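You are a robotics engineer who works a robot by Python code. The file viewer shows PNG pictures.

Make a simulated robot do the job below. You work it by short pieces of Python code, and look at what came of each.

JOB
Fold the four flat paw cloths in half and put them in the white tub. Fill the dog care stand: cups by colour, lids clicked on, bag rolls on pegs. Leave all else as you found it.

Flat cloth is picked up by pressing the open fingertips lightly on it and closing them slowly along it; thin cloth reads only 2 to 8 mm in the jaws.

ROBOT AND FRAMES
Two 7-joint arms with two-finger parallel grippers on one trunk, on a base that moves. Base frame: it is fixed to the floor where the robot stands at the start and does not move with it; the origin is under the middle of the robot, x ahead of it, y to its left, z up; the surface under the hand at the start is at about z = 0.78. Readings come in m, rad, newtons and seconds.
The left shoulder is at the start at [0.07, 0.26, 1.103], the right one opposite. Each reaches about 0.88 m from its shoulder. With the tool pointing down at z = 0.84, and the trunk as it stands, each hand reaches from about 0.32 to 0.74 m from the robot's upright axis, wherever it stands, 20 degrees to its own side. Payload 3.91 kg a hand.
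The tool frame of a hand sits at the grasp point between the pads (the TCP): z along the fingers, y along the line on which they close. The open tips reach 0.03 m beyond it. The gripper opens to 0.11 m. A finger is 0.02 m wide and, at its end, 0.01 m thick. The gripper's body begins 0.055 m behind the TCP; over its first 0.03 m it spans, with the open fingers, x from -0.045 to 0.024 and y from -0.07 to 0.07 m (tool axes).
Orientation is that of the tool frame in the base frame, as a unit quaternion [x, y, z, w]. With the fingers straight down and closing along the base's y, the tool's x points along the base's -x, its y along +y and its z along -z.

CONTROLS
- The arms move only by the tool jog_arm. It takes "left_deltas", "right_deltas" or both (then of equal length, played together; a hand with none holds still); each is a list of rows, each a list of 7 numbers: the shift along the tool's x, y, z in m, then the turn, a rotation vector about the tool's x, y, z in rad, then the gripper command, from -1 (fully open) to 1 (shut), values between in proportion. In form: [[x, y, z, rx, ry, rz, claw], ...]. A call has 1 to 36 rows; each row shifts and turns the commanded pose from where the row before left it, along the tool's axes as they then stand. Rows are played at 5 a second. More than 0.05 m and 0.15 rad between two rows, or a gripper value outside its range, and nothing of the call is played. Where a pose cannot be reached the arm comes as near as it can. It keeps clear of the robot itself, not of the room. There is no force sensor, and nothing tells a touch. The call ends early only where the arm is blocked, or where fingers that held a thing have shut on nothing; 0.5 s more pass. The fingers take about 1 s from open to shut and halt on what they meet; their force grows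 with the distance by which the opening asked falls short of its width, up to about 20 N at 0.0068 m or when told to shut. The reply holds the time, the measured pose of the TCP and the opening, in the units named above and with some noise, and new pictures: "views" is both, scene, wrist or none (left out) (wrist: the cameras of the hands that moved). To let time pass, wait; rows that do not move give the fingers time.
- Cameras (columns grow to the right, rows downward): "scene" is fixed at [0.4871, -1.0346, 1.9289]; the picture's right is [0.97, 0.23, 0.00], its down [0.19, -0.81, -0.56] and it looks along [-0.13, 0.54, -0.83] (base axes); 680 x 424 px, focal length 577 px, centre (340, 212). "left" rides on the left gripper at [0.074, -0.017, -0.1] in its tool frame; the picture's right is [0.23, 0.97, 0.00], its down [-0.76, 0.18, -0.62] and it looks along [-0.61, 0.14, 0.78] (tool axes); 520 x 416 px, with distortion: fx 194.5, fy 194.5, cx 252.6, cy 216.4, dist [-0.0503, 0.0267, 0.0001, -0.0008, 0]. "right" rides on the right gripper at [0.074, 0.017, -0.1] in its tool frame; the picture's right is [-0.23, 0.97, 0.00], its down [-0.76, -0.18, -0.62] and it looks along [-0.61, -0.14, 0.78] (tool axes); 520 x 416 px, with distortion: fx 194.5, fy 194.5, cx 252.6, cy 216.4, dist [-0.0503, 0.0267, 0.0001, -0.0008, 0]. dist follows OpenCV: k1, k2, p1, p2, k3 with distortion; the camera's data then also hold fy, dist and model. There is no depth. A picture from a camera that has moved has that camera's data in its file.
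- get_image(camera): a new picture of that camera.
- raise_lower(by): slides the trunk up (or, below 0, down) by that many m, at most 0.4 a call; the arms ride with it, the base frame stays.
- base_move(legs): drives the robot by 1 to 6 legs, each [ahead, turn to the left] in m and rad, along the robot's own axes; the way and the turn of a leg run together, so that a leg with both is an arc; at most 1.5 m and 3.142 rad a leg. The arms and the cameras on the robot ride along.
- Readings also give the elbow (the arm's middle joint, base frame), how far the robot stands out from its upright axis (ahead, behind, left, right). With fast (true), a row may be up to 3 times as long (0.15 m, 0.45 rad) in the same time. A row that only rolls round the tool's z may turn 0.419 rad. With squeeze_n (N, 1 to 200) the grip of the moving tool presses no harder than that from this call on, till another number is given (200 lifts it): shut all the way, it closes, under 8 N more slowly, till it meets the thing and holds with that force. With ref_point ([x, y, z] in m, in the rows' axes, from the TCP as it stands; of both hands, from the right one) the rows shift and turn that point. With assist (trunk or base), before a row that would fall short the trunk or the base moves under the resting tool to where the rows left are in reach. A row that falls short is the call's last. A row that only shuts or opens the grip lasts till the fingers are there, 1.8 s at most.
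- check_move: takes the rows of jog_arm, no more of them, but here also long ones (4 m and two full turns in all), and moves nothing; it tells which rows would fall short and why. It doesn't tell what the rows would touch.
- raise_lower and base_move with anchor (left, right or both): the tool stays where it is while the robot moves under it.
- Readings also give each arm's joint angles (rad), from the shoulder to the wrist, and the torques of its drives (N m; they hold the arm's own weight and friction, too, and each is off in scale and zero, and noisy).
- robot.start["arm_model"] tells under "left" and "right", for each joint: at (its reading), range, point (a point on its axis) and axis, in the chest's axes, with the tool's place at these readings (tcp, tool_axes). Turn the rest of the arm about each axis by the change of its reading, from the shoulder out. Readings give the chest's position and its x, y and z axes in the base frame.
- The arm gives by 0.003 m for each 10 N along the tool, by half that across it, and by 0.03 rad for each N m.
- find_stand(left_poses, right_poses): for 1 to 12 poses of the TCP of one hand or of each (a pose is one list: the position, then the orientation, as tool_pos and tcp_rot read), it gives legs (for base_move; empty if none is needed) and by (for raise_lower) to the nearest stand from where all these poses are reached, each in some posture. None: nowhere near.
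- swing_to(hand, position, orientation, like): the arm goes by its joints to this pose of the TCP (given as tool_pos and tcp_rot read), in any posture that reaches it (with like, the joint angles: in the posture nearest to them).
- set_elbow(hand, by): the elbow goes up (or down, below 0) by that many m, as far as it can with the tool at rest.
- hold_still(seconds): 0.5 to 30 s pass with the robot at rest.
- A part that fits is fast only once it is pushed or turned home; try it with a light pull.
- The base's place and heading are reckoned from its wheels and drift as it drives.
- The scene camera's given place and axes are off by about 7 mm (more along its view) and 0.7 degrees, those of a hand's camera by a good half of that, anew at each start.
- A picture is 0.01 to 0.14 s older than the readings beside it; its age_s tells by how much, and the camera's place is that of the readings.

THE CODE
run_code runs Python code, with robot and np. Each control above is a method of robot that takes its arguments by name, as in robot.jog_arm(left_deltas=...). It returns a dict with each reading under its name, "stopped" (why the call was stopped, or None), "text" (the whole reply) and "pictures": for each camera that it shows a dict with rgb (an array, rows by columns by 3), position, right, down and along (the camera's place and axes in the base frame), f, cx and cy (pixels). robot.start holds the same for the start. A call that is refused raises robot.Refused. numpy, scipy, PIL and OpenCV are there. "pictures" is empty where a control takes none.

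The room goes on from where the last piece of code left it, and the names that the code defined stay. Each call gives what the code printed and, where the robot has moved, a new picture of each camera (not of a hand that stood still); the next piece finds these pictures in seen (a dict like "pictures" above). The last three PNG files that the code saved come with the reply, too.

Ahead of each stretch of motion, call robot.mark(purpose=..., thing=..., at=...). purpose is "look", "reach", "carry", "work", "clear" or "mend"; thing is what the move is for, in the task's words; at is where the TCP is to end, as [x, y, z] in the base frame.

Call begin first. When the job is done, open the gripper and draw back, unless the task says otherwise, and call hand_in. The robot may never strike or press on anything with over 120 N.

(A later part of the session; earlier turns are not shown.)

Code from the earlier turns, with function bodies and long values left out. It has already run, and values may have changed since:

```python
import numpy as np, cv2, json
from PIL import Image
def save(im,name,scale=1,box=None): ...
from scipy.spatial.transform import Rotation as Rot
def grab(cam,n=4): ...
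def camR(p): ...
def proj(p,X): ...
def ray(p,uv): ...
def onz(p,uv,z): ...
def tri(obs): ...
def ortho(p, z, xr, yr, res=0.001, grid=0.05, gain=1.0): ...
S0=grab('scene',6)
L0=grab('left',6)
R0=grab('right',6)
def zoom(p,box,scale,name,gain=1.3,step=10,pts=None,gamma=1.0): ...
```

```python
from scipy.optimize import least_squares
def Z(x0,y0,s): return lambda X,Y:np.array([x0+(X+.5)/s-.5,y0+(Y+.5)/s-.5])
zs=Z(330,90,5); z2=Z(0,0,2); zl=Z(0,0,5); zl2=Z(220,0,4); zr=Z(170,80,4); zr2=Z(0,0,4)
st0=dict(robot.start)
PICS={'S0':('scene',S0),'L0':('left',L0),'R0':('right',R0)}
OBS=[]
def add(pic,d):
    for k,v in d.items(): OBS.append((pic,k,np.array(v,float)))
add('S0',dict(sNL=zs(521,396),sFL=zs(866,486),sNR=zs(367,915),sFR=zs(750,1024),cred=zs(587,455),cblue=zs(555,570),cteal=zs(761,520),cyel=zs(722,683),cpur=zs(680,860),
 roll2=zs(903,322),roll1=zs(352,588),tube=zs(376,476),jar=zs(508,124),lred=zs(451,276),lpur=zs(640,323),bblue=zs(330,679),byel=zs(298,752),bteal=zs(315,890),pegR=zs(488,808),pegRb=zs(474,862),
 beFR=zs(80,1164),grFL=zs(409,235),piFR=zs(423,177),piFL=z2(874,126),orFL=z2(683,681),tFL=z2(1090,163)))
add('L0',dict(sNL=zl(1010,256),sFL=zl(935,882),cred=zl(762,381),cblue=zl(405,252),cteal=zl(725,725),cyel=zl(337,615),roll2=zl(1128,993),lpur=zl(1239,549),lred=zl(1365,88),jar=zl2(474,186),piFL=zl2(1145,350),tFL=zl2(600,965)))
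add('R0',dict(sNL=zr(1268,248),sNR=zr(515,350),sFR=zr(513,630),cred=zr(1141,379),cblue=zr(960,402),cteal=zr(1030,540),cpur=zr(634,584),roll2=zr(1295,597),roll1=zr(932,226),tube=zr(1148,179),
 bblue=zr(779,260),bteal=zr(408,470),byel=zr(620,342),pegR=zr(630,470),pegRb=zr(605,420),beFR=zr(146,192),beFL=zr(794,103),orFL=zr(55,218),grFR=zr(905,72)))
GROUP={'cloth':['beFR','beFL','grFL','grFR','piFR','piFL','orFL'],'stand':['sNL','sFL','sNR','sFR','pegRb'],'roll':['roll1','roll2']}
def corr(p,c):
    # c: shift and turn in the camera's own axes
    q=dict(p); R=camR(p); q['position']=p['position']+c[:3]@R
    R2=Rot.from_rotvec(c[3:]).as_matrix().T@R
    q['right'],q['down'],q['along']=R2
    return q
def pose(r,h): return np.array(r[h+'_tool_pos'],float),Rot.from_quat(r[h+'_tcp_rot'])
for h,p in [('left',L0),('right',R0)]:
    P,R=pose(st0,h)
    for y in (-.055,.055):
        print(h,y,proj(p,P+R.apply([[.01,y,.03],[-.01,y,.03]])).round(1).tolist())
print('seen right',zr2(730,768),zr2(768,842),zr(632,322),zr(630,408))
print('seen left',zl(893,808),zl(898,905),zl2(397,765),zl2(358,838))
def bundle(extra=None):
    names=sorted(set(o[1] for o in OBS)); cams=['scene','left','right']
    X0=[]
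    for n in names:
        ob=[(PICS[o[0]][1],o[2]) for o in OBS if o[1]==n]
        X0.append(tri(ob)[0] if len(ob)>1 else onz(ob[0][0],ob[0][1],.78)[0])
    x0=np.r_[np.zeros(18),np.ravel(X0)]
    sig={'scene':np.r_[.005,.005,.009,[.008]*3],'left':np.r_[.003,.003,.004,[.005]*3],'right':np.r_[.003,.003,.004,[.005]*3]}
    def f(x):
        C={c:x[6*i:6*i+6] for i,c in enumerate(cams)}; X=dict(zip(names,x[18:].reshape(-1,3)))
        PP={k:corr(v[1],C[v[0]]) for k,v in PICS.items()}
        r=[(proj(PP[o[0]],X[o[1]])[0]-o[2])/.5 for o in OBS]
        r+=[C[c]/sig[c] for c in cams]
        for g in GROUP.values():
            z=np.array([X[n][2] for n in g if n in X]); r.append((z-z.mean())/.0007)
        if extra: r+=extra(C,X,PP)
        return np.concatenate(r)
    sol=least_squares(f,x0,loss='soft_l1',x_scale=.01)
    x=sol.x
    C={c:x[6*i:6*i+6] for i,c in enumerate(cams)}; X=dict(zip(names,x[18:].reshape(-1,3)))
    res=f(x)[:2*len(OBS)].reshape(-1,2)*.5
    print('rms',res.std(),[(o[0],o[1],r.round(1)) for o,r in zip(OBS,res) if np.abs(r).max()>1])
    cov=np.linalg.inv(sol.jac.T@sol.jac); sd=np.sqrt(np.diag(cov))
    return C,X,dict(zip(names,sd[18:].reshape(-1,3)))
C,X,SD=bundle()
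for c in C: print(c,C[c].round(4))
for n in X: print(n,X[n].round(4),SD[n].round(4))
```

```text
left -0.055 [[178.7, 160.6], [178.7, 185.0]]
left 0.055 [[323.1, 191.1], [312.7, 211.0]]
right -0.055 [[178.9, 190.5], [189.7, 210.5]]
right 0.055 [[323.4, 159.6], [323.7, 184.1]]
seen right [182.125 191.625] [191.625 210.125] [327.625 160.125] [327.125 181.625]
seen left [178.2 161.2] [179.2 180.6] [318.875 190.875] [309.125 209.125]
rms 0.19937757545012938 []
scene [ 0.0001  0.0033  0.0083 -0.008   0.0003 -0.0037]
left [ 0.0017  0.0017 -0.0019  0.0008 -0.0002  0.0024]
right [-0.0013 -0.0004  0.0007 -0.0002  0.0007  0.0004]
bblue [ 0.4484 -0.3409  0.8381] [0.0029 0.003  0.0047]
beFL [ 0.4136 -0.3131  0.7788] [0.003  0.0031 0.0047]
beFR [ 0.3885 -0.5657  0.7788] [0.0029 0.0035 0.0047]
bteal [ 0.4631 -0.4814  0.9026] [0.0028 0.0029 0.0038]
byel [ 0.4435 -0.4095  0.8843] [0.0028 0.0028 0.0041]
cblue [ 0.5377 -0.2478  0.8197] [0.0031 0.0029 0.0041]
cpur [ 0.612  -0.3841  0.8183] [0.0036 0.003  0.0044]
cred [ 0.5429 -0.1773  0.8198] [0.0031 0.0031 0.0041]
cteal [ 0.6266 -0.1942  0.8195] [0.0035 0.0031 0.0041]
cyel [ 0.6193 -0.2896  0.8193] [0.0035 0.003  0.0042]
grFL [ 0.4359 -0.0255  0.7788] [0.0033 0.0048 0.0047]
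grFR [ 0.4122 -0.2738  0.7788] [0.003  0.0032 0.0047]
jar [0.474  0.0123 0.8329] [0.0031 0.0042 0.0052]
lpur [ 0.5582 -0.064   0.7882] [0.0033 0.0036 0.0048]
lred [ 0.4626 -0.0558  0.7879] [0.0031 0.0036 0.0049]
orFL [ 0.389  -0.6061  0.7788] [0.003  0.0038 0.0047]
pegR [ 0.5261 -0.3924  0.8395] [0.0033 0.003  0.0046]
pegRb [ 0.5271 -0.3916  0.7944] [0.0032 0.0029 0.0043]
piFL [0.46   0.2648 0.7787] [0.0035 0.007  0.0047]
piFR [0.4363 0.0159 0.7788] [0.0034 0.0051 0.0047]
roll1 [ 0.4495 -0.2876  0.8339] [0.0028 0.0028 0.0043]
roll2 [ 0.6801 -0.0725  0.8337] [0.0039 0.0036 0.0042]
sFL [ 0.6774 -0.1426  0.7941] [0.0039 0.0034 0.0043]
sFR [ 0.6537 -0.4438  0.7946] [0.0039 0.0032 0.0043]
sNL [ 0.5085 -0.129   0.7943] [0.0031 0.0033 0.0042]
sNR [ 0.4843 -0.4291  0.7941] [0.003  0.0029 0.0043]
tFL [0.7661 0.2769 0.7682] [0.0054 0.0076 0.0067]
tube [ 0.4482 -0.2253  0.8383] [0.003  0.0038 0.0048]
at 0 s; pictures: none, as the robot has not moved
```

```python
Sc=corr(S0,C['scene']); Rc=corr(R0,C['right']); Lc=corr(L0,C['left'])
ZT=0.777
save(ortho(Sc,0.779,(0.05,0.8),(-0.95,0.35),gain=1.3),'a.png')
print('tub rim NL',tri([(Sc,zs(236,1063)),(Rc,zr2(925,688))]))
for z in (0.83,0.84):
    print(z,'rim NR',onz(Rc,zr2(150,756),z),'rim FL',onz(Sc,z2(966,684),z))
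print('tub bottom NR',onz(Rc,zr2(282,676),ZT),'NL',onz(Rc,zr2(935,618),ZT),'inner far',onz(Rc,[zr2(510,1010),zr2(970,988)],ZT+.003))
for n,uv in dict(piNL=z2(706,87),grNR=z2(571,367),beNL=z2(561,394),beNR=z2(474,571),orNL=z2(461,604),orNR=z2(350,831),tNL=z2(698,76),tN=z2(326,846)).items(): print(n,onz(Sc,uv,.779).round(4))
print('orFR',onz(Rc,zr2(185,620),.779))
AM=robot.start['arm_model']
def fk(h,q,full=False):
    m=AM[h]; T=np.eye(4); pts=[];axs=[]
    for i in range(7):
        a=np.array(m['axis'][i]);a=a/np.linalg.norm(a);p=np.array(m['point'][i])
        pts.append(T[:3,:3]@p+T[:3,3]); axs.append(T[:3,:3]@a)
        th=q[i]-m['at'][i]; K=np.array([[0,-a[2],a[1]],[a[2],0,-a[0]],[-a[1],a[0],0]])
        R=np.eye(3)+np.sin(th)*K+(1-np.cos(th))*K@K
        M=np.eye(4);M[:3,:3]=R;M[:3,3]=p-R@p; T=T@M
    P=T[:3,:3]@m['tcp']+T[:3,3]; R=T[:3,:3]@np.array(m['tool_axes']).T
    if full:
        pts=np.array(pts);axs=np.array(axs)
        J=np.r_[np.cross(axs,P-pts).T,axs.T]
        return P,R,J,pts
    return P,R
def ik(h,P,R,q0,it=60,mar=0.03,center=0.0):
    rg=np.array(AM[h]['range']); lo,hi=rg[:,0]+mar,rg[:,1]-mar; q=np.clip(np.array(q0,float),lo,hi)
    W=np.r_[1,1,1,.3,.3,.3]
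    for k in range(it):
        p,r,J,_=fk(h,q,True)
        e=np.r_[P-p,Rot.from_matrix(R@r.T).as_rotvec()]*W
        if np.linalg.norm(e)<2e-4 and (center==0 or k>25): break
        J=J*W[:,None]; free=np.ones(7,bool)
        for _ in range(3):
            Jf=J*free; Ji=Jf.T@np.linalg.inv(Jf@Jf.T+4e-4*np.eye(6)); dq=Ji@e
            if center and k<it-15:
                g=-(np.exp(-(hi-q)/.2)-np.exp(-(q-lo)/.2))*center*free
                dq+=g-Ji@Jf@g
            bad=((q<=lo+1e-6)&(dq<0))|((q>=hi-1e-6)&(dq>0))
            if not bad.any(): break
            free&=~bad
        n=np.abs(dq).max()
        if n>.3: dq*=.3/n
        q=np.clip(q+dq,lo,hi)
    p,r=fk(h,q); e=np.r_[P-p,Rot.from_matrix(R@r.T).as_rotvec()]*W
    return q,np.linalg.norm(e)
def down(yaw,tilt=0.,tdir=0.):
    # yaw 0: closing along base y, camera towards -x. tilt: finger tips lean towards direction tdir
    R=Rot.from_euler('z',yaw)*Rot.from_quat([0,1,0,0])
    return Rot.from_rotvec(tilt*np.array([np.sin(tdir),-np.cos(tdir),0]))*R
print(fk('left',st0['left_joint angles'])[0],down(0,.3).apply([0,0,1]))
```

```text
tub rim NL (array([ 0.44471441, -0.53476472,  0.84226733]), [array([-0.3,  0.1]), array([0.4, 0.3])])
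0.83 rim NR [[ 0.40308838 -0.86506042  0.83      ]] rim FL [[ 0.66502018 -0.5622204   0.83      ]]
0.84 rim NR [[ 0.40034756 -0.85115785  0.84      ]] rim FL [[ 0.663385   -0.56653589  0.84      ]]
tub bottom NR [[ 0.39634288 -0.84085422  0.777     ]] NL [[ 0.44171308 -0.53578657  0.777     ]] inner far [[ 0.62459444 -0.87908276  0.78      ]
 [ 0.67132667 -0.58174522  0.78      ]]
piNL [[0.2072 0.2893 0.779 ]]
grNR [[ 0.1609 -0.2476  0.779 ]]
beNL [[ 0.1607 -0.2892  0.779 ]]
beNR [[ 0.1372 -0.5381  0.779 ]]
orNL [[ 0.1366 -0.5786  0.779 ]]
orNR [[ 0.1132 -0.8285  0.779 ]]
tNL [[0.1903 0.3101 0.779 ]]
tN [[ 0.0964 -0.8469  0.779 ]]
orFR [[ 0.36452618 -0.85813882  0.779     ]]
[ 0.58192674 -0.05292129 -0.12976426] [ 0.29552021  0.         -0.95533649]
at 0 s; pictures: a.png
```

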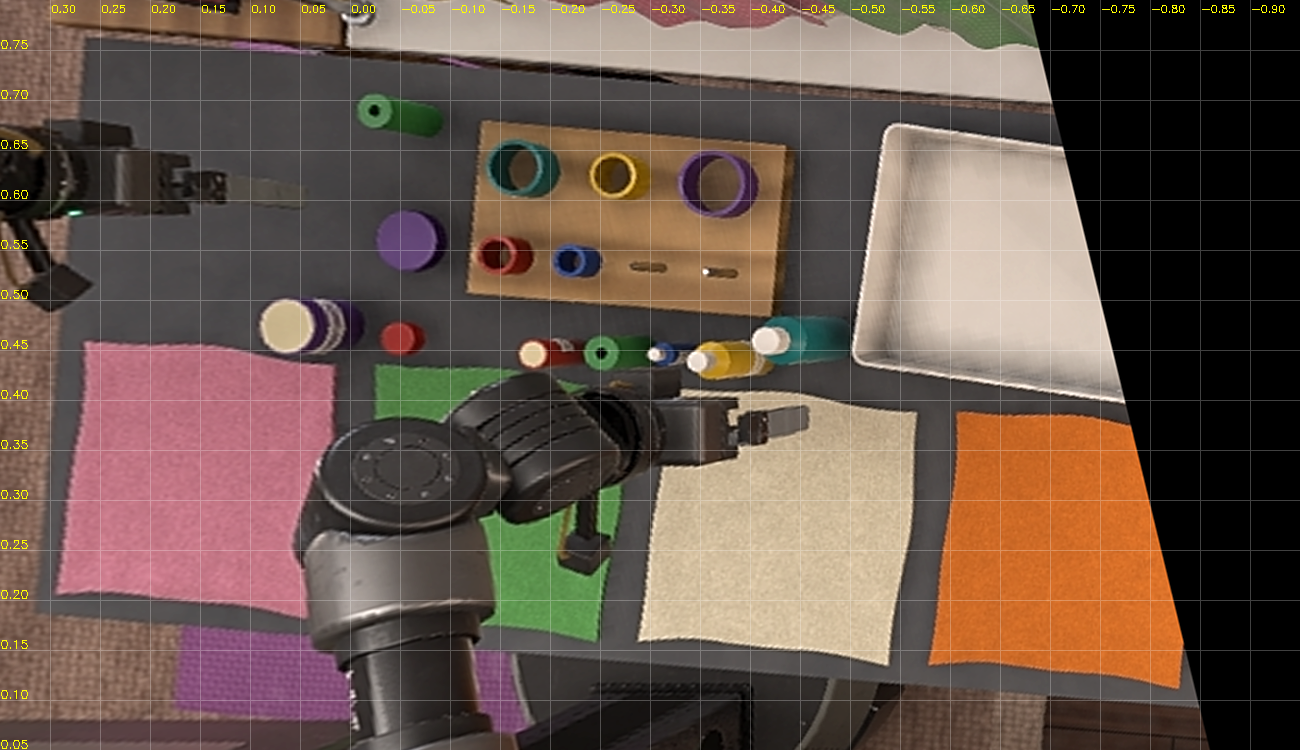

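```python
import time
CL={'pink':(0.3215,0.152),'green':(0.2985,-0.137),'beige':(0.275,-0.4265),'orange':(0.251,-0.718)}
TUB=(0.532,-0.709); aC=np.radians(-5.5); aT=np.radians(-8)
qL0=np.array(st0['left_joint angles']);qR0=np.array(st0['right_joint angles'])
def tochest(base,hz,P,R):
    Rz=Rot.from_euler('z',-base[2]); return Rz.apply(np.array(P)-[base[0],base[1],hz]),(Rz*R).as_matrix()
def pair(c,a,z,half=.1,tilt=0):
    v=np.array([-np.sin(a),np.cos(a),0]); c=np.array([c[0],c[1],z])
    return {'left':(c+half*v,down(a-np.pi/2,tilt,a)),'right':(c-half*v,down(a+np.pi/2,tilt,a))}
t=time.time()
for hz in (1.11,1.2):
  for h,q0,yaw in (('left',qL0,-np.pi/2),('right',qR0,np.pi/2)):
    print(h,hz)
    for x in np.arange(.75,.14,-.05):
        row=''
        for y in np.arange(.8,-.81,-.1):
            q=q0.copy(); q[6]-=1.5
            q,e=ik(h,np.array([x,y,.807-hz]),down(yaw).as_matrix(),q,it=40)
            row+=' #' if e<1e-3 else ' .'
        print('%.2f'%x,row)
print(time.time()-t)
for n in CL:
    pp=pair(CL[n],aC,.807)
    r=robot.find_stand(left_poses=[list(pp['left'][0])+list(pp['left'][1].as_quat())],right_poses=[list(pp['right'][0])+list(pp['right'][1].as_quat())])
    print(n,r['text'])
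```

```text
left 1.11
0.75  . . . . . . . . . . . . . . . . .
0.70  . . . . . # # . . . . . . . . . .
0.65  . . . # # # # # # . . . . . . . .
0.60  . . # # # # # # # . . . . . . . .
0.55  . . # # # # # # # . . . . . . . .
0.50  . # # # # # # # # # . . . . . . .
0.45  . # # # # # # # # # . . . . . . .
0.40  # # # # # # # # # # . . . . . . .
0.35  # # # # # # # # # # . . . . . . .
0.30  # # # # . . . # # # . . . . . . .
0.25  # # # # . . . . # . . . . . . . .
0.20  # # # . . . . . # . . . . . . . .
0.15  # # # . . . . . . . . . . . . . .
right 1.11
0.75  . . . . . . . . . . . . . . . . .
0.70  . . . . . . . . . . . . . . . . .
0.65  . . . . . . . . . . . . . . . . .
0.60  . . . . . . . . . . . . . . . . .
0.55  . . . . . . . . . . . . # # # . .
0.50  . . . . . . . . . . . . # # # . .
0.45  . . . . . . . . . . . # # # # # .
0.40  . . . . . . . . . . . # # # # # #
0.35  . . . . . . . . . . . # # # # # #
0.30  . . . . . . . . . . . . # # # # #
0.25  . . . . . . . . . . . . . # # # #
0.20  . . . . . . . . . . . . . # # # #
0.15  . . . . . . . . . . . . . . # # #
left 1.2
0.75  . . . . . . . . . . . . . . . . .
0.70  . . . . . . . . . . . . . . . . .
0.65  . . . # # # # # . . . . . . . . .
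0.60  . . # # # # # # # . . . . . . . .
0.55  . . # # # # # # # . . . . . . . .
0.50  . # # # # # # # # # . . . . . . .
0.45  . # # # # # # # # # . . . . . . .
0.40  # # # # # # # # # # . . . . . . .
0.35  # # # # # # # # # # . . . . . . .
0.30  # # # # # # # # # # . . . . . . .
0.25  # # # # # . . # # . . . . . . . .
0.20  # # # # . . . . # . . . . . . . .
0.15  # # # # . . . . . . . . . . . . .
right 1.2
0.75  . . . . . . . . . . . . . . . . .
0.70  . . . . . . . . . . . . . . . . .
0.65  . . . . . . . . . . . . . . . . .
0.60  . . . . . . . . . . . . . . . . .
0.55  . . . . . . . . . . . . . . . . .
0.50  . . . . . . . . . . . . . . . . .
0.45  . . . . . . . . . . . . . . . . .
0.40  . . . . . . . . . . . . . # # . .
0.35  . . . . . . . . . . . . . # # # .
0.30  . . . . . . . . . . . . . # # # #
0.25  . . . . . . . . . . . . . # # # #
0.20  . . . . . . . . . . . . . # # # #
0.15  . . . . . . . . . . . . . # # # #
8.128340721130371
pink legs: []
by: 0.1
green legs: []
by: 0.1
beige legs: [[0.0, -0.524]]
by: 0.0
orange legs: [[0.0, 1.374], [-0.3824, 0.0], [0.0, -1.635]]
by: 0.0
at 0 s; pictures: scene
```

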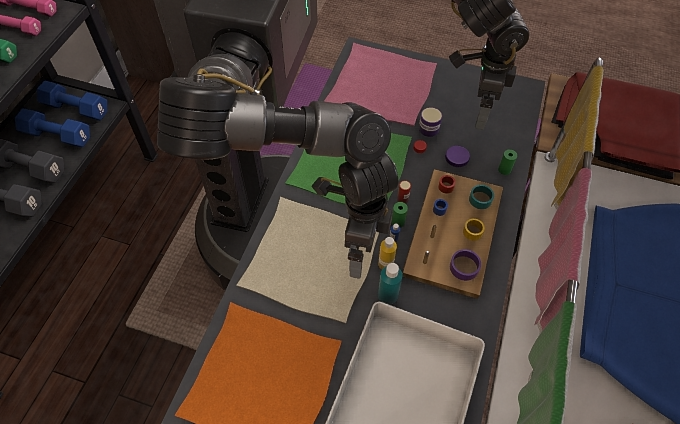

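```python
rng=np.random.default_rng(0)
def sols(h,P,R,n=40,center=.3):
    rg=np.array(AM[h]['range']); out=[]
    for i in range(n):
        q,e=ik(h,P,R,rng.uniform(rg[:,0],rg[:,1]),it=70,center=center)
        if e<1e-3 and not any(np.abs(q-o).max()<.35 for o in out): out.append(q)
    return out
def margin(h,q):
    rg=np.array(AM[h]['range']); return np.minimum(q-rg[:,0],rg[:,1]-q).min()
for h,yaw,sg in (('left',-np.pi/2,1),('right',np.pi/2,-1)):
    for P in ([.45,.1*sg,-.35],[.35,-.05*sg,-.35]):
        print(h,P)
        for q in sols(h,np.array(P),down(yaw).as_matrix()):
            print('  ',q.round(2),'m',margin(h,q).round(2),'elbow',fk(h,q,True)[3][3].round(2))
```

```text
left [0.45, 0.1, -0.35]
   [ 1.73  0.17 -2.13  1.91 -1.02 -0.01  1.69] m 0.44 elbow [0.44 0.3  0.04]
left [0.35, -0.05, -0.35]
   [ 1.68 -0.24 -2.    1.88 -1.11 -0.03  2.09] m 0.16 elbow [0.43 0.14 0.02]
right [0.45, -0.1, -0.35]
   [ 1.7   0.19 -2.07  1.9  -1.08 -0.03  1.67] m 0.39 elbow [ 0.44 -0.31  0.03]
right [0.35, 0.05, -0.35]
   [ 1.68 -0.24 -2.    1.88 -1.11 -0.03  2.09] m 0.16 elbow [ 0.43 -0.14  0.02]
at 0 s; pictures: none, as the robot has not moved
```

```python
QN=np.array([1.72,0.17,-2.1,1.9,-1.05,0,1.68])
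def feas(base,hz,pp,ret=False):
    m=9;qs={}
    for h,(P,R) in pp.items():
        p,r=tochest(base,hz,P,R); q,e=ik(h,p,r,QN,it=40,center=.3)
        qs[h]=q
        m=min(m,margin(h,q) if e<1e-3 else -e*10)
    return (m,qs) if ret else m
uT=np.array([np.cos(aT),np.sin(aT)])
tasks={'green':[pair(CL['green'],aC,.807),pair(CL['green'],aC,1.0)],'beige':[pair(CL['beige'],aC,.807),pair(CL['beige'],aC,1.0)],'orange':[pair(CL['orange'],aC,.807),pair(CL['orange'],aC,1.0)],
 'tub':[pair(TUB+.06*uT,aT,.92),pair(TUB+.05*uT,aT,1.01),pair(TUB-.06*uT,aT,.815)]}
hd={'green':range(25,70,8),'beige':range(-16,20,8),'orange':range(-56,-15,8),'tub':range(-32,-5,6)}
t=time.time()
for hz in (1.2,):
  for b in [(-.04,-.42),(-.04,-.48),(-.07,-.5),(-.02,-.48)]:
    print(hz,b)
    for n in tasks:
        print('  ',n,[(a,round(float(min(feas((b[0],b[1],np.radians(a)),hz,pp) for pp in tasks[n])),2)) for a in hd[n]])
for hz in (1.15,1.2,1.25):
    for z in (.807,1.0): print('pink',hz,z,feas((0,0,0),hz,pair(CL['pink'],aC,z),True))
print(time.time()-t)
```

```text
1.2 (-0.04, -0.42)
   green [(25, 0.24), (33, 0.23), (41, 0.1), (49, -0.02), (57, -0.18), (65, -0.47)]
   beige [(-16, -0.49), (-8, -0.17), (0, -0.06), (8, -0.37), (16, -0.69)]
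   orange [(-56, 0.03), (-48, 0.1), (-40, 0.24), (-32, 0.27), (-24, 0.15), (-16, 0.03)]
   tub [(-32, -0.63), (-26, -0.36), (-20, -0.09), (-14, -0.25), (-8, -0.69)]
1.2 (-0.04, -0.48)
   green [(25, 0.13), (33, 0.27), (41, 0.21), (49, 0.09), (57, -0.1), (65, -0.27)]
   beige [(-16, -0.76), (-8, -0.43), (0, -0.11), (8, -0.04), (16, -0.34)]
   orange [(-56, -0.5), (-48, -0.18), (-40, 0.07), (-32, 0.2), (-24, 0.17), (-16, 0.03)]
   tub [(-32, -0.44), (-26, -0.28), (-20, -0.02), (-14, 0.09), (-8, -0.22)]
1.2 (-0.07, -0.5)
   green [(25, 0.12), (33, 0.27), (41, 0.34), (49, 0.23), (57, -0.12), (65, -0.52)]
   beige [(-16, -0.58), (-8, -0.26), (0, 0.04), (8, 0.12), (16, -0.05)]
   orange [(-56, -0.6), (-48, -0.27), (-40, 0.03), (-32, 0.17), (-24, 0.27), (-16, 0.12)]
   tub [(-32, -0.68), (-26, -0.43), (-20, -0.29), (-14, -0.05), (-8, -0.27)]
1.2 (-0.02, -0.48)
   green [(25, 0.1), (33, 0.23), (41, 0.15), (49, 0.03), (57, -0.22), (65, -0.35)]
   beige [(-16, -0.91), (-8, -0.58), (0, -0.26), (8, -0.15), (16, -0.45)]
   orange [(-56, -0.52), (-48, -0.22), (-40, 0.05), (-32, 0.18), (-24, 0.09), (-16, -0.14)]
   tub [(-32, -0.29), (-26, -0.07), (-20, 0.23), (-14, 0.15), (-8, -0.15)]
pink 1.15 0.807 (np.float64(0.04647908534781875), {'left': array([ 1.73840622,  0.58663681, -2.21405027,  2.46679091, -1.09823879,
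       -0.32249429,  1.65990063]), 'right': array([ 1.69259747, -0.28386071, -1.96727991,  1.98079098, -1.12853175,
       -0.05825136,  2.32403455])})
pink 1.15 1.0 (np.float64(-0.22148119423255486), {'left': array([ 2.59828883,  0.45600937, -2.53563   ,  2.48327   , -0.68269828,
        0.34784419,  1.61848327]), 'right': array([ 2.24638171, -0.17325803, -1.75734492,  2.08897736, -0.95940898,
        0.42354224,  2.42881507])})
pink 1.2 0.807 (np.float64(0.12033736729485245), {'left': array([ 1.5676058 ,  0.60249014, -2.19027984,  2.36150197, -1.10642965,
       -0.42828547,  1.56106838]), 'right': array([ 1.54088814, -0.28109263, -2.01798819,  1.8915523 , -1.15962656,
       -0.16173288,  2.24142993])})
pink 1.2 1.0 (np.float64(-0.255370966097504), {'left': array([ 2.41405052,  0.44762069, -2.53563   ,  2.48327   , -0.70190991,
        0.17112591,  1.61852938]), 'right': array([ 2.11851015, -0.21719007, -1.8067918 ,  2.09791543, -0.99377231,
        0.28818682,  2.4318424 ])})
pink 1.25 0.807 (np.float64(0.13534727807427632), {'left': array([ 1.40389693,  0.62143893, -2.14896057,  2.23561012, -1.08894914,
       -0.51032321,  1.43120931]), 'right': array([ 1.39017319, -0.26608272, -2.05262654,  1.77834512, -1.17837588,
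       -0.25754432,  2.13166624])})
pink 1.25 1.0 (np.float64(-0.21161213184076155), {'left': array([ 2.23067894,  0.44074174, -2.53563   ,  2.48327   , -0.72437201,
       -0.01911972,  1.62190772]), 'right': array([ 1.975286  , -0.25259103, -1.86046765,  2.08087397, -1.0422611 ,
        0.15904862,  2.41437522])})
3.284337282180786
at 0 s; pictures: none, as the robot has not moved
```

```python
from scipy.spatial.transform import Slerp
ST=dict(st0); GAP={'left':.11,'right':.11}; CMD={}
def upd(r):
    for k,v in r.items():
        if k not in('pictures',): ST[k]=v
    return r
def cur(h): return pose(ST,h)
def claw(g): return float(np.clip(1-2*g/.11,-1,1))
def W(P=None,R=None,g=None,v=.2,w=.65,T=0): return dict(P=P,R=R,g=g,v=v,w=w,T=T)
def plan(paths,start=None,win=.4):
    hs=list(paths); n=len(paths[hs[0]]); K={}
    for h in hs:
        P,R=start[h] if start and h in start else cur(h); k=[(P,R,GAP[h])]
        for w in paths[h]:
            a=k[-1]; k.append((a[0] if w['P'] is None else np.array(w['P'],float),a[1] if w['R'] is None else w['R'],a[2] if w['g'] is None else w['g']))
        K[h]=k
    Ts=[0]
    for i in range(n):
        T=.02
        for h in hs:
            a,b,w=K[h][i],K[h][i+1],paths[h][i]
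            T=max(T,np.linalg.norm(b[0]-a[0])/w['v'],(a[1].inv()*b[1]).magnitude()/w['w'],w['T'])
        Ts.append(Ts[-1]+T)
    Ts=np.array(Ts); N=max(1,int(np.ceil((Ts[-1]+win)/.2-1e-6))); Ts*=(N*.2-win)/Ts[-1]
    rows={};poses={}
    for h in hs:
        k=K[h]; sl=Slerp(Ts,Rot.concatenate([a[1] for a in k])); Ps=np.array([a[0] for a in k]); gs=[a[2] for a in k]
        P,R=k[0][:2]; rows[h]=[];poses[h]=[]
        for j in range(1,N+1):
            tt=np.clip(j*.2-np.linspace(0,win,11),0,Ts[-1])
            P2=np.array([np.interp(tt,Ts,Ps[:,i]).mean() for i in range(3)]); R2=sl(tt).mean(); g=np.interp(tt,Ts,gs).mean()
            rows[h].append([float(x) for x in np.r_[R.inv().apply(P2-P),(R.inv()*R2).as_rotvec(),claw(g)]]); poses[h].append((P2,R2,g)); P,R=P2,R2
    return rows,poses
def show(r,hs=('left','right')):
    print('t',r.get('t'),'stopped:',r['stopped'],'base',ST['robot x, y, heading'],'chest',ST['chest position'][2])
    for h in hs:
        P,R=cur(h); e=''
        if h in CMD: e='err mm %s deg %.1f'%(((P-CMD[h][0])*1000).round(1),np.degrees((R.inv()*CMD[h][1]).magnitude()))
        print(' ',h,P,'gap',ST[h+'_finger_gap'],e,'q',ST[h+'_joint angles'],'tq',ST[h+'_joint torques'])
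def check(paths,start=None,win=.4):
    rows,_=plan(paths,start,win); r=robot.check_move(**{h+'_deltas':v[:36] for h,v in rows.items()})
    print(len(list(rows.values())[0]),'rows:',r['text']); return r
def go(paths,cmd=False,win=.4,quiet=False,**kw):
    rows,poses=plan(paths,CMD if cmd else None,win); N=len(list(rows.values())[0])
    for i in range(0,N,36):
        r=upd(robot.jog_arm(**{h+'_deltas':v[i:i+36] for h,v in rows.items()},**kw))
        if r['stopped']: break
    for h in rows: CMD[h]=poses[h][-1][:2]; GAP[h]=poses[h][-1][2]
    if not quiet or r['stopped']: show(r,list(rows))
    if r['stopped']: print(r['text'])
    return r
pk=pair(CL['pink'],aC,.90)
robot.mark(purpose='reach',thing='pink paw cloth',at=[float(x) for x in pk['left'][0]])
r=upd(robot.raise_lower(by=.12)); show(r)
check({'left':[W(pk['left'][0],pk['left'][1],.045)]})
check({'left':[W(pk['left'][0],pk['left'][1],.045)],'right':[W(pk['right'][0]+[0,0,.05],pk['right'][1],.045)]})
```

```text
t 2.1 stopped: None base [0.0017, 0.0026, 0.002] chest 1.2294
  left [ 0.5831 -0.0538  1.1046] gap 0.11  q [2.019, -0.333, -2.084, 0.853, -1.353, 0.749, 2.73] tq [15.36, 5.46, 4.28, -4.08, -0.05, 0.14, -0.25]
  right [ 0.3996 -0.492   1.1306] gap 0.11  q [-0.278, 2.253, 0.218, 2.019, -1.143, 0.524, 2.309] tq [9.86, 12.52, 6.66, -5.0, 0.1, -0.08, -0.08]
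15 rows: every row is in reach
17 rows: right hand would fall short: row 9, 10, 11, 12, 13, 14, 15, 16, 17 (row 9: joint 1, 2, 4 at its end (1 is at the shoulder); short by 0.011 m and 0.017 rad; another posture of the arm reaches the last pose; with assist the robot looks for a place from which the rows are in reach)
at 2 s; pictures: scene, right, left
```

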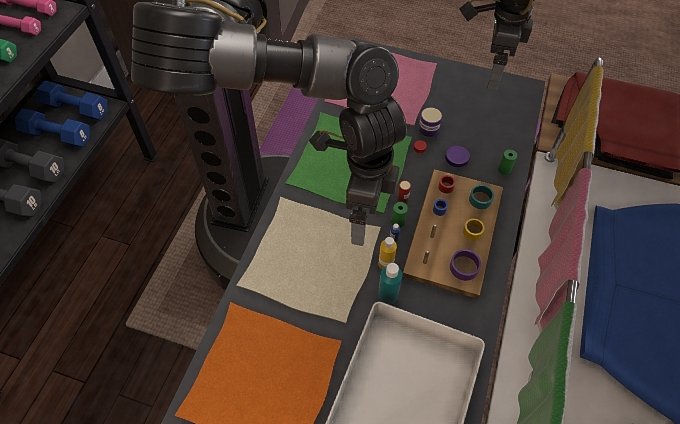

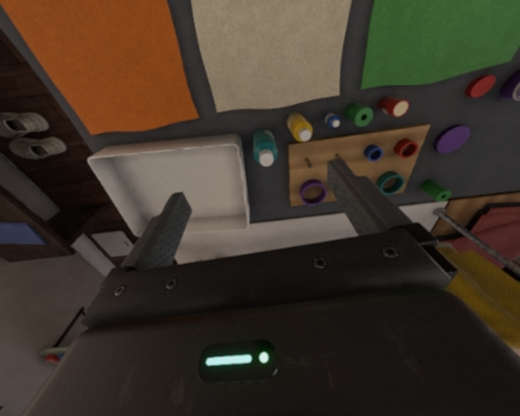

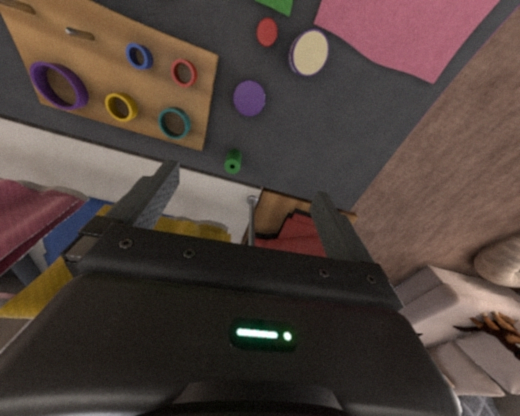

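```python
S1=grab('scene');L1=grab('left');R1=grab('right')
robot.mark(purpose='reach',thing='pink paw cloth',at=[float(x) for x in pk['left'][0]])
go({'left':[W(pk['left'][0],pk['left'][1],.045)]})
Pr=pk['right'][0]+[0,0,.06]
p,r_=tochest((0,0,0),1.2294,Pr,pk['right'][1]); q,e=ik('right',p,r_,QN,center=.3); print(q,e)
robot.mark(purpose='reach',thing='pink paw cloth',at=[float(x) for x in Pr])
try:
    r=upd(robot.swing_to(hand='right',position=[float(x) for x in Pr],orientation=[float(x) for x in pk['right'][1].as_quat()],like=[float(x) for x in q])); CMD['right']=(Pr,pk['right'][1]); show(r)
except robot.Refused as e: print('refused',e)
```

```text
t 6.1 stopped: None base [0.0017, 0.0026, 0.002] chest 1.23
  left [0.3304 0.2525 0.9002] gap 0.0459 err mm [-0.7  1.   0.2] deg 0.4 q [1.74, 0.602, -2.178, 2.489, -1.133, -0.312, 1.676] tq [10.65, -1.32, 6.06, 1.55, 0.09, -0.15, -0.21]
[ 1.91755307 -0.26318659 -1.88284022  2.06730444 -1.06144192  0.11119108
  2.40200884] 3.1561816271474014e-06
t 12.0 stopped: None base [0.0017, 0.0026, 0.002] chest 1.2302
  left [0.3307 0.2524 0.8998] gap 0.0459 err mm [-0.4  0.9 -0.2] deg 0.4 q [1.749, 0.595, -2.197, 2.485, -1.115, -0.314, 1.672] tq [11.11, -0.88, 6.19, 1.37, 0.04, -0.01, -0.24]
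  right [0.3118 0.0523 0.9601] gap 0.11 err mm [-0.1 -0.2  0.1] deg 0.2 q [1.874, -0.26, -1.869, 2.063, -1.101, 0.086, 2.396] tq [13.7, 2.33, 6.6, -1.9, 0.36, -0.24, -0.11]
at 12 s; pictures: scene, right, left
```

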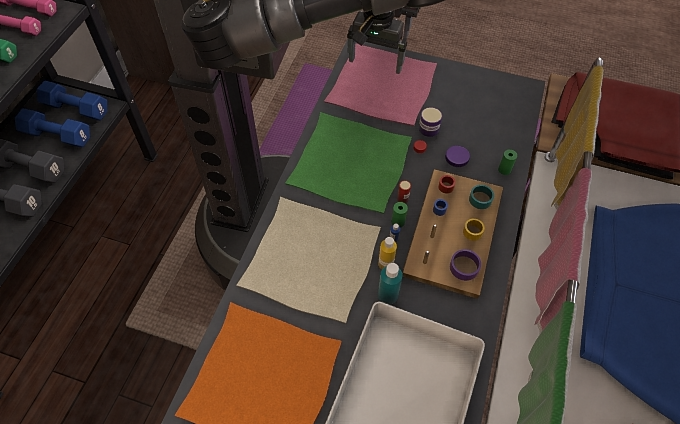

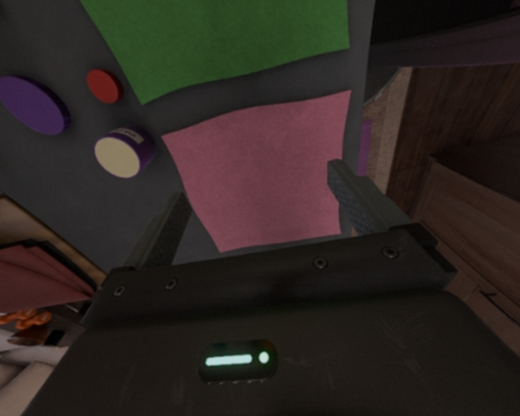

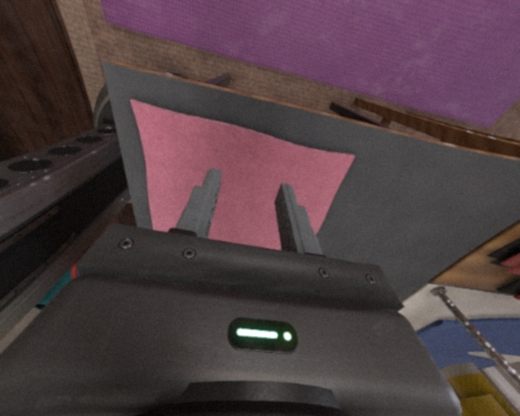

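```python
S2=grab('scene');L2=grab('left');R2=grab('right')
PICS.update(S2=('scene',S2),L1=('left',L1),R1=('right',R1),L2=('left',L2),R2=('right',R2))
def patch(p,X0,half=.02,res=.00025):
    n=int(round(2*half/res)); g=(np.arange(n)-(n-1)/2)*res
    Xg,Yg=np.meshgrid(X0[0]-g,X0[1]-g,indexing='ij'); P=np.c_[Xg.ravel(),Yg.ravel(),np.full(n*n,X0[2])]
    uv=np.clip(proj(p,P),-999,1999).astype(np.float32)
    return cv2.remap(p['rgb'],uv[:,0].reshape(n,n),uv[:,1].reshape(n,n),cv2.INTER_CUBIC),P.reshape(n,n,3)
def lin(im): return (im.astype(float)/255)**2.2
def corner(p,X0,cen,half=.022):
    # cloth corner: cut of the two edges, fitted in the rectified patch
    im,P=patch(p,X0,half); f=im.astype(float); n=len(f)
    d=np.array(cen[:2])-X0[:2]; d/=np.linalg.norm(d); s=(P[...,:2]-X0[:2])@d; t=(P[...,:2]-X0[:2])@[-d[1],d[0]]
    cin=np.median(f[(s>.012)&(abs(t)<.004)],0); cout=np.median(f[(s<-.005)&(s>-.012)&(abs(t)<.004)],0)
    a=((f-cout)@(cin-cout))/np.sum((cin-cout)**2)
    m=(a>.5).astype(np.uint8); nl,lab=cv2.connectedComponents(m); l=np.bincount(lab[(s>.012)&(abs(t)<.004)]).argmax()
    c=max(cv2.findContours((lab==l).astype(np.uint8),cv2.RETR_EXTERNAL,cv2.CHAIN_APPROX_NONE)[0],key=len)[:,0]
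    c=c[(c.min(1)>1)&(c.max(1)<n-2)]; pts=P[c[:,1],c[:,0],:2]; tip=pts[np.argmin(pts@d)]
    A=[];b=[]
    for sg in(1,-1):
        r=np.linalg.norm(pts-tip,axis=1); q=pts[(r>.004)&(r<.017)&(sg*((pts-tip)@[-d[1],d[0]])>0)]
        mu=q.mean(0); nn=np.linalg.svd(q-mu)[2][1]; A.append(nn); b.append(nn@mu)
    xy=np.linalg.solve(A,b); return proj(p,np.r_[xy,X0[2]])[0]
def disc(p,X0,r,thr=.5):
    im,P=patch(p,X0,r*1.6); f=im.astype(float); d=np.linalg.norm(P[...,:2]-X0[:2],axis=2)
    cin=np.median(f[d<r*.5],0); dist=np.linalg.norm(f-cin,axis=2); do=np.percentile(dist[(d>r*1.15)&(d<r*1.5)],30)
    m=(dist<do*thr).astype(np.uint8); nl,lab=cv2.connectedComponents(m); l=np.bincount(lab[d<r*.5]).argmax(); mm=lab==l
    xy=P[mm].mean(0); return proj(p,xy)[0],np.sqrt(mm.sum()/np.pi)*.00025
X.update(piNL=np.array([.2072,.2893,.779]),piNR=np.array([.183,.04,.779]),grNL=np.array([.185,.001,.779]),grNR=np.array([.161,-.2476,.779]),beNL=np.array([.1607,-.2892,.779]),beNR=np.array([.1372,-.538,.779]),orNL=np.array([.1366,-.5786,.779]),orNR=np.array([.1132,-.8285,.779]),orFR=np.array([.3645,-.858,.779]))
CN={'pi':'pink','gr':'green','be':'beige','or':'orange'}
allc=[a+b for a in CN for b in('FL','FR','NL','NR')]; GROUP['cloth']=allc
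vis={'S0':['piFL','piFR','piNL','grFL','grNR','beNL','beNR','beFR','orFL','orNL','orNR'],'S2':['piNR','piFR','piFL','grFL','grFR','grNL','grNR','beFL','beFR','beNL','beNR','orFL','orNL'],
'L0':['piFL'],'R0':['beFR','beFL','orFL','orFR','grFR'],'L1':['piFL','piFR'],'R1':['beFR','beFL','orFL','orFR','grFR','grFL'],'L2':['piFL','piNL'],'R2':['piFR','piNR','piFL','piNL','grFL','grNL']}
OBS[:]=[o for o in OBS if o[1] not in allc and o[1]!='tFL']
for k,ns in vis.items():
    p=corr(PICS[k][1],C[PICS[k][0]])
    for n in ns:
        try:
            uv=corner(p,X[n],CL[CN[n[:2]]]); OBS.append((k,n,uv)); print(k,n,((onz(p,uv,.779)[0]-X[n])[:2]*1000).round(1),end='; ')
        except Exception as e: print(k,n,'fail')
    print()
OBS[:]=[o for o in OBS if o[1] not in('jar','tube')]
for n,rad,ks in [('jar',.023,['S0','L0','L1','R2']),('tube',.01,['S0','R0','R1']),('roll1',.005,['R1']),('roll2',.005,['L1']),('lred',.016,['L1']),('lpur',.029,['L1'])]:
    for k in ks:
        p=corr(PICS[k][1],C[PICS[k][0]]); uv,rr=disc(p,X[n],rad); OBS.append((k,n,uv)); print(k,n,round(rr,4),((onz(p,uv,X[n][2])[0]-X[n])[:2]*1000).round(1))
C,X,SD=bundle()
for c in C: print(c,C[c].round(4))
for n in X: print(n,X[n].round(4),SD[n].round(4))
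```

```text
S0 piFL [-1.1  0.2]; S0 piFR [-1.3  0.1]; S0 piNL [-0.6  4.7]; S0 grFL [-0.7  0.6]; S0 grNR [-2.2  1.9]; S0 beNL [-0.9  1.9]; S0 beNR [-2.5  0.3]; S0 beFR [-0.1 -0.4]; S0 orFL [-0.2 -0.4]; S0 orNL [-1.1  0.8]; S0 orNR [-1.7 -0.3]; 
S2 piNR [-0.8  4.1]; S2 piFR [-1.1  0.6]; S2 piFL [-0.7  0.3]; S2 grFL [-0.4  0.7]; S2 grFR [-0.9 -0.4]; S2 grNL [-2.1  1.9]; S2 grNR [-2.3  1.9]; S2 beFL [-1.3 -1.8]; S2 beFR [-0.1 -0.4]; S2 beNL [-0.9  1.9]; S2 beNR [-2.5  0.6]; S2 orFL [-0.2 -0.1]; S2 orNL [-1.1  0.8]; 
L0 piFL [0.4 2.2]; 
R0 beFR [-0.4  0.3]; R0 beFL [-0.4 -1.4]; R0 orFL [ 0.  -0.2]; R0 orFR [-0.8 -1.2]; R0 grFR [-0.3  0.3]; 
L1 piFL [ 0.1 -1.8]; L1 piFR [-0.5 -1.4]; 
R1 beFR [-1.3 -0.3]; R1 beFL [-1.2 -2.3]; R1 orFL [-0.8 -0.7]; R1 orFR [-1.4 -0.3]; R1 grFR [-0.8 -0.7]; R1 grFL [ 0.  -1.3]; 
L2 piFL [-4.9 -5.5]; L2 piNL [-3.6 -3.3]; 
R2 piFR [ 0.7 -0.5]; R2 piNR [-0.4  3.7]; R2 piFL [1.2 1. ]; R2 piNL [0.6 3.5]; R2 grFL [1.5 0. ]; R2 grNL [-1.7  1. ]; 
S0 jar 0.0257 [ 0.8 -0.5]
L0 jar 0.0251 [2.2 0.4]
L1 jar 0.0253 [2.1 0.4]
R2 jar 0.0255 [1. 2.]
S0 tube 0.0118 [ 0.  -1.2]
R0 tube 0.0116 [ 0.1 -0.4]
R1 tube 0.0115 [-0.4 -1.2]
R1 roll1 0.0045 [-0.3 -0.8]
L1 roll2 0.0042 [0.2 0.1]
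L1 lred 0.0158 [ 0.8 -0.1]
L1 lpur 0.029 [1.5 0.6]
rms 2.3914817835877753 [('S0', 'sNL', array([-0.1,  3.1])), ('S0', 'sFL', array([-1.4,  0.5])), ('S0', 'sNR', array([-1.2,  1.1])), ('S0', 'sFR', array([-1.3,  1.8])), ('S0', 'cred', array([-0.5,  2.9])), ('S0', 'cblue', array([-0.3,  2.9])), ('S0', 'cteal', array([-1.1,  2.4])), ('S0', 'cpur', array([-1.,  2.])), ('S0', 'roll2', array([-1.8,  3.5])), ('S0', 'roll1', array([-1.2,  2.9])), ('S0', 'lred', array([1.7, 0.6])), ('S0', 'bblue', array([-1.,  2.])), ('S0', 'byel', array([-1.2,  1.6])), ('S0', 'bteal', array([-1.1,  1. ])), ('S0', 'pegR', array([-1.4,  2.2])), ('S0', 'pegRb', array([-0.9,  1.3])), ('L0', 'sNL', array([ 1.5, -1.7])), ('L0', 'sFL', array([0.5, 2.2])), ('L0', 'cred', array([ 1.2, -0.5])), ('L0', 'cblue', array([ 0.3, -1.5])), ('L0', 'cteal', array([0.8, 1. ])), ('L0', 'cyel', array([0.4, 1.2])), ('L0', 'roll2', array([0.7, 1.8])), ('L0', 'lpur', array([-0.1,  1.9])), ('L0', 'lred', array([ 1. , -3.4])), ('R0', 'sNL', array([6.6, 0.6])), ('R0', 'sNR', array([1.8, 1.2])), ('R0', 'sFR', array([1.9, 1. ])), ('R0', 'cred', array([5.4, 1. ])), ('R0', 'cblue', array([4.8, 1. ])), ('R0', 'cteal', array([3.5, 0.9])), ('R0', 'cpur', array([2.4, 1. ])), ('R0', 'roll2', array([5. , 1.4])), ('R0', 'roll1', array([3.6, 0.8])), ('R0', 'bblue', array([3.8, 1. ])), ('R0', 'bteal', array([2. , 1.4])), ('R0', 'byel', array([3.3, 1.6])), ('R0', 'pegR', array([3.4, 1.4])), ('R0', 'pegRb', array([1.8, 0.9])), ('S0', 'piFL', array([-1.1,  4.4])), ('S0', 'piFR', array([-0.3,  1.5])), ('S0', 'piNL', array([0.1, 3.6])), ('S0', 'grFL', array([-0.6,  2.3])), ('S2', 'piNR', array([1.3, 0.8])), ('S2', 'piFR', array([-0.4,  1.6])), ('S2', 'piFL', array([-1.3,  4.4])), ('S2', 'grFL', array([-0.7,  2.3])), ('S2', 'grFR', array([-1.4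,  2.4])), ('S2', 'grNL', array([1.2, 0.7])), ('S2', 'beFL', array([-1.5,  1.8])), ('L0', 'piFL', array([13.2, -3.1])), ('R0', 'beFL', array([2.6, 1. ])), ('R0', 'grFR', array([3.5, 0.8])), ('L1', 'piFL', array([ 7.6, -1.1])), ('L1', 'piFR', array([ 5.6, -4.7])), ('R1', 'grFR', array([1.2, 0.3])), ('R1', 'grFL', array([12.3, -3.8])), ('L2', 'piFL', array([9.2, 0.8])), ('L2', 'piNL', array([-2.6, -0.2])), ('R2', 'piFR', array([-4.9,  2.6])), ('R2', 'piNR', array([ 4. , -0.5])), ('R2', 'piFL', array([0.1, 1.8])), ('R2', 'piNL', array([1.4, 4.6])), ('R2', 'grFL', array([-1.1,  2.5])), ('R2', 'grNL', array([ 4.2, -1.1])), ('S0', 'jar', array([-0.3,  3.7])), ('L0', 'jar', array([ 6.5, -2.8])), ('L1', 'jar', array([ 3.4, -1.7])), ('R2', 'jar', array([-5.8,  1.1])), ('S0', 'tube', array([-0.6,  3.4])), ('R0', 'tube', array([ 4.8, -0.3])), ('R1', 'tube', array([ 2.7, -0.3])), ('R1', 'roll1', array([1.7, 0.1])), ('L1', 'lred', array([ 0.6, -1.9]))]
code5:52: RuntimeWarning: invalid value encountered in sqrt
  cov=np.linalg.inv(sol.jac.T@sol.jac); sd=np.sqrt(np.diag(cov))
scene [0. 0. 0. 0. 0. 0.]
left [0. 0. 0. 0. 0. 0.]
right [0. 0. 0. 0. 0. 0.]
bblue [ 0.4449 -0.3411  0.8521] [0.0041 0.0072 0.0115]
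beFL [ 0.4084 -0.3225  0.8064] [0.0046 0.008  0.0203]
beFR [ 0.3855 -0.561   0.7948] [0.0022 0.0022 0.0057]
beNL [ 0.4871 -1.0346  1.9289] [ 3.674   8.4415 12.785 ]
beNR [ 0.4871 -1.0346  1.9289] [0.0001 0.0004 0.0014]
bteal [ 0.459  -0.4778  0.9137] [0.0039 0.0041 0.0071]
byel [ 0.4397 -0.4084  0.8981] [0.0047 0.0068 0.0108]
cblue [ 0.5365 -0.2433  0.8262] [0.003  0.0067 0.0095]
cpur [ 0.6087 -0.3807  0.8261] [0.0049 0.0073 0.008 ]
cred [ 0.5416 -0.1741  0.827 ] [0.0026 0.0051 0.0101]
cteal [ 0.6247 -0.1911  0.8258] [0.0044 0.0044 0.0082]
cyel [ 0.6167 -0.2817  0.829 ] [0.0026 0.0028 0.0041]
grFL [ 0.4334 -0.0232  0.7913] [0.0032 0.0042 0.009 ]
grFR [ 0.4079 -0.2819  0.8034] [0.0048 0.0106 0.0224]
grNL [0.1876 0.0009 0.8045] [0.0064 0.0031 0.0091]
grNR [ 0.4871 -1.0346  1.9289] [0.0012 0.0029 0.0053]
jar [0.4748 0.012  0.8419] [0.0025 0.0065 0.0142]
lpur [ 0.5561 -0.0659  0.8127] [0.0024 0.0025 0.0067]
lred [ 0.465  -0.0587  0.8133] [0.0037 0.003  0.0082]
orFL [ 0.3861 -0.6007  0.7938] [0.0022 0.0023 0.0055]
orFR [ 0.3631 -0.8549  0.7828] [0.0028 0.0068 0.0065]
orNL [ 0.4871 -1.0346  1.9289] [   nan    nan 0.0009]
orNR [ 0.1041 -0.8194  0.78  ] [2.1345 1.1993 6.4036]
pegR [ 0.5222 -0.3897  0.8504] [0.0062 0.0089 0.0115]
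pegRb [ 0.5223 -0.3901  0.8077] [0.0034 0.0046 0.0056]
piFL [0.4576 0.2634 0.7877] [0.0022 0.0029 0.0079]
piFR [0.4339 0.0138 0.7991] [0.0027 0.0106 0.0156]
piNL [0.2093 0.2889 0.7956] [0.0034 0.0018 0.0101]
piNR [0.1881 0.0384 0.8081] [0.0069 0.0039 0.0106]
roll1 [ 0.4456 -0.2911  0.8489] [0.0037 0.0065 0.0103]
roll2 [ 0.6765 -0.0724  0.8417] [0.0052 0.0029 0.0096]
sFL [ 0.6729 -0.1394  0.8073] [0.0056 0.0026 0.0052]
sFR [ 0.6488 -0.4407  0.8051] [0.0047 0.0064 0.0053]
sNL [ 0.5074 -0.1272  0.8031] [0.0023 0.0035 0.0064]
sNR [ 0.4803 -0.4269  0.8076] [0.0038 0.0044 0.0056]
tube [ 0.4465 -0.2251  0.8456] [0.003  0.0055 0.011 ]
at 12 s; pictures: none, as the robot has not moved
```

```python
SIG={'scene':np.r_[.005,.005,.009,[.008]*3],'left':np.r_[.003,.003,.004,[.005]*3],'right':np.r_[.003,.003,.004,[.005]*3]}
def bundle(Xi,extra=None):
    names=sorted(set(o[1] for o in OBS)); cams=['scene','left','right']; hp=[k for k in PICS if PICS[k][0]!='scene' and any(o[0]==k for o in OBS)]
    x0=np.r_[np.zeros(18+6*len(hp)),np.ravel([Xi[n] for n in names])]; off=18+6*len(hp)
    by={k:([names.index(o[1]) for o in OBS if o[0]==k],np.array([o[2] for o in OBS if o[0]==k])) for k in PICS if any(o[0]==k for o in OBS)}
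    lab=[(k,names[i]) for k in by for i in by[k][0]]
    def f(x):
        C={c:x[6*i:6*i+6] for i,c in enumerate(cams)}; XX=x[off:].reshape(-1,3); X=dict(zip(names,XX))
        E={k:x[18+6*i:24+6*i] for i,k in enumerate(hp)}
        PP={k:corr(PICS[k][1],C[PICS[k][0]]+E.get(k,0)) for k in by}
        r=[((proj(PP[k],XX[by[k][0]])-by[k][1])/.4).ravel() for k in by]
        r+=[C[c]/SIG[c] for c in cams]+[E[k]/np.r_[[.0006]*3,[.001]*3] for k in hp]
        for g in GROUP.values():
            z=np.array([X[n][2] for n in g if n in X]); r.append((z-z.mean())/.0005)
        if extra: r+=extra(C,X,PP)
        return np.concatenate(r)
    sol=least_squares(f,x0,loss='soft_l1',x_scale=.01,max_nfev=60); x=sol.x
    C={c:x[6*i:6*i+6] for i,c in enumerate(cams)}; X=dict(zip(names,x[off:].reshape(-1,3)))
    res=f(x)[:2*len(lab)].reshape(-1,2)*.4
    print('rms',res.std(),[(o,r.round(1)) for o,r in zip(lab,res) if np.abs(r).max()>1][:12])
    sd=np.sqrt(np.diag(np.linalg.inv(sol.jac.T@sol.jac)))
    return C,X,dict(zip(names,sd[off:].reshape(-1,3)))
Xi=dict(X)
for n in allc:
    o=[o for o in OBS if o[1]==n][0]; Xi[n]=onz(PICS[o[0]][1],o[2],.779)[0]
C,X,SD=bundle(Xi)
for c in C: print(c,C[c].round(4))
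for n in X: print(n,X[n].round(4),SD[n].round(4))
save(ortho(corr(R2,C['right']),X['piFL'][2],(0.1,0.55),(-0.15,0.35),res=.0005,gain=1.5),'a.png')
```

```text
rms 0.17740243441826256 []
scene [-0.0015  0.0009  0.016  -0.0078  0.001  -0.0058]
left [ 0.0046  0.0002 -0.0053 -0.0004 -0.0015 -0.0014]
right [-0.0003 -0.0012 -0.0002 -0.0007  0.0049 -0.0008]
bblue [ 0.4464 -0.3395  0.8404] [0.0011 0.0014 0.0036]
beFL [ 0.4111 -0.3136  0.7822] [0.0008 0.0009 0.003 ]
beFR [ 0.3872 -0.5628  0.782 ] [0.001 0.001 0.003]
beNL [ 0.1601 -0.2868  0.7822] [0.0012 0.0013 0.003 ]
beNR [ 0.1356 -0.5354  0.7822] [0.0015 0.0013 0.003 ]
bteal [ 0.4611 -0.4791  0.9049] [0.0011 0.001  0.0031]
byel [ 0.4416 -0.4078  0.8866] [0.0011 0.0011 0.0034]
cblue [ 0.5351 -0.2464  0.8222] [0.0009 0.0009 0.0031]
cpur [ 0.6091 -0.3818  0.8209] [0.0014 0.0012 0.0034]
cred [ 0.54   -0.176   0.8221] [0.0009 0.0008 0.0031]
cteal [ 0.6235 -0.1927  0.822 ] [0.0011 0.0009 0.0032]
cyel [ 0.6165 -0.2879  0.8222] [0.0011 0.0011 0.0031]
grFL [ 0.4335 -0.0254  0.7821] [0.0007 0.0007 0.0029]
grFR [ 0.4098 -0.2729  0.7822] [0.0008 0.0009 0.003 ]
grNL [0.1824 0.001  0.7822] [0.0009 0.0007 0.003 ]
grNR [ 0.159  -0.2456  0.7822] [0.0012 0.0013 0.003 ]
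jar [0.4726 0.0141 0.8327] [0.0007 0.0007 0.003 ]
lpur [ 0.5557 -0.0626  0.7898] [0.0011 0.0009 0.0035]
lred [ 0.4598 -0.055   0.79  ] [0.0008 0.0008 0.0034]
orFL [ 0.388  -0.603   0.7822] [0.001  0.0011 0.003 ]
orFR [ 0.3639 -0.8526  0.7822] [0.0014 0.0021 0.003 ]
orNL [ 0.1364 -0.5753  0.7822] [0.0015 0.0013 0.003 ]
orNR [ 0.113  -0.8245  0.7822] [0.002  0.0018 0.003 ]
pegR [ 0.5239 -0.3903  0.8417] [0.0015 0.0013 0.0037]
pegRb [ 0.5249 -0.3894  0.7969] [0.0013 0.0011 0.0031]
piFL [0.4565 0.2633 0.7821] [0.0008 0.0008 0.0029]
piFR [0.4327 0.015  0.7823] [0.0008 0.0007 0.003 ]
piNL [0.2058 0.2892 0.7823] [0.0009 0.0009 0.0029]
piNR [0.1816 0.0422 0.7822] [0.0009 0.0008 0.003 ]
roll1 [ 0.4475 -0.2864  0.8363] [0.0009 0.001  0.0033]
roll2 [ 0.6765 -0.071   0.8361] [0.0012 0.0009 0.0032]
sFL [ 0.6741 -0.1411  0.7967] [0.0013 0.0011 0.0031]
sFR [ 0.6508 -0.441   0.7971] [0.0014 0.0015 0.0031]
sNL [ 0.5057 -0.128   0.7968] [0.0008 0.0008 0.0031]
sNR [ 0.4823 -0.4268  0.7967] [0.0011 0.001  0.0031]
tube [ 0.4461 -0.2245  0.8402] [0.001  0.0018 0.0036]
at 12 s; pictures: a.png
```

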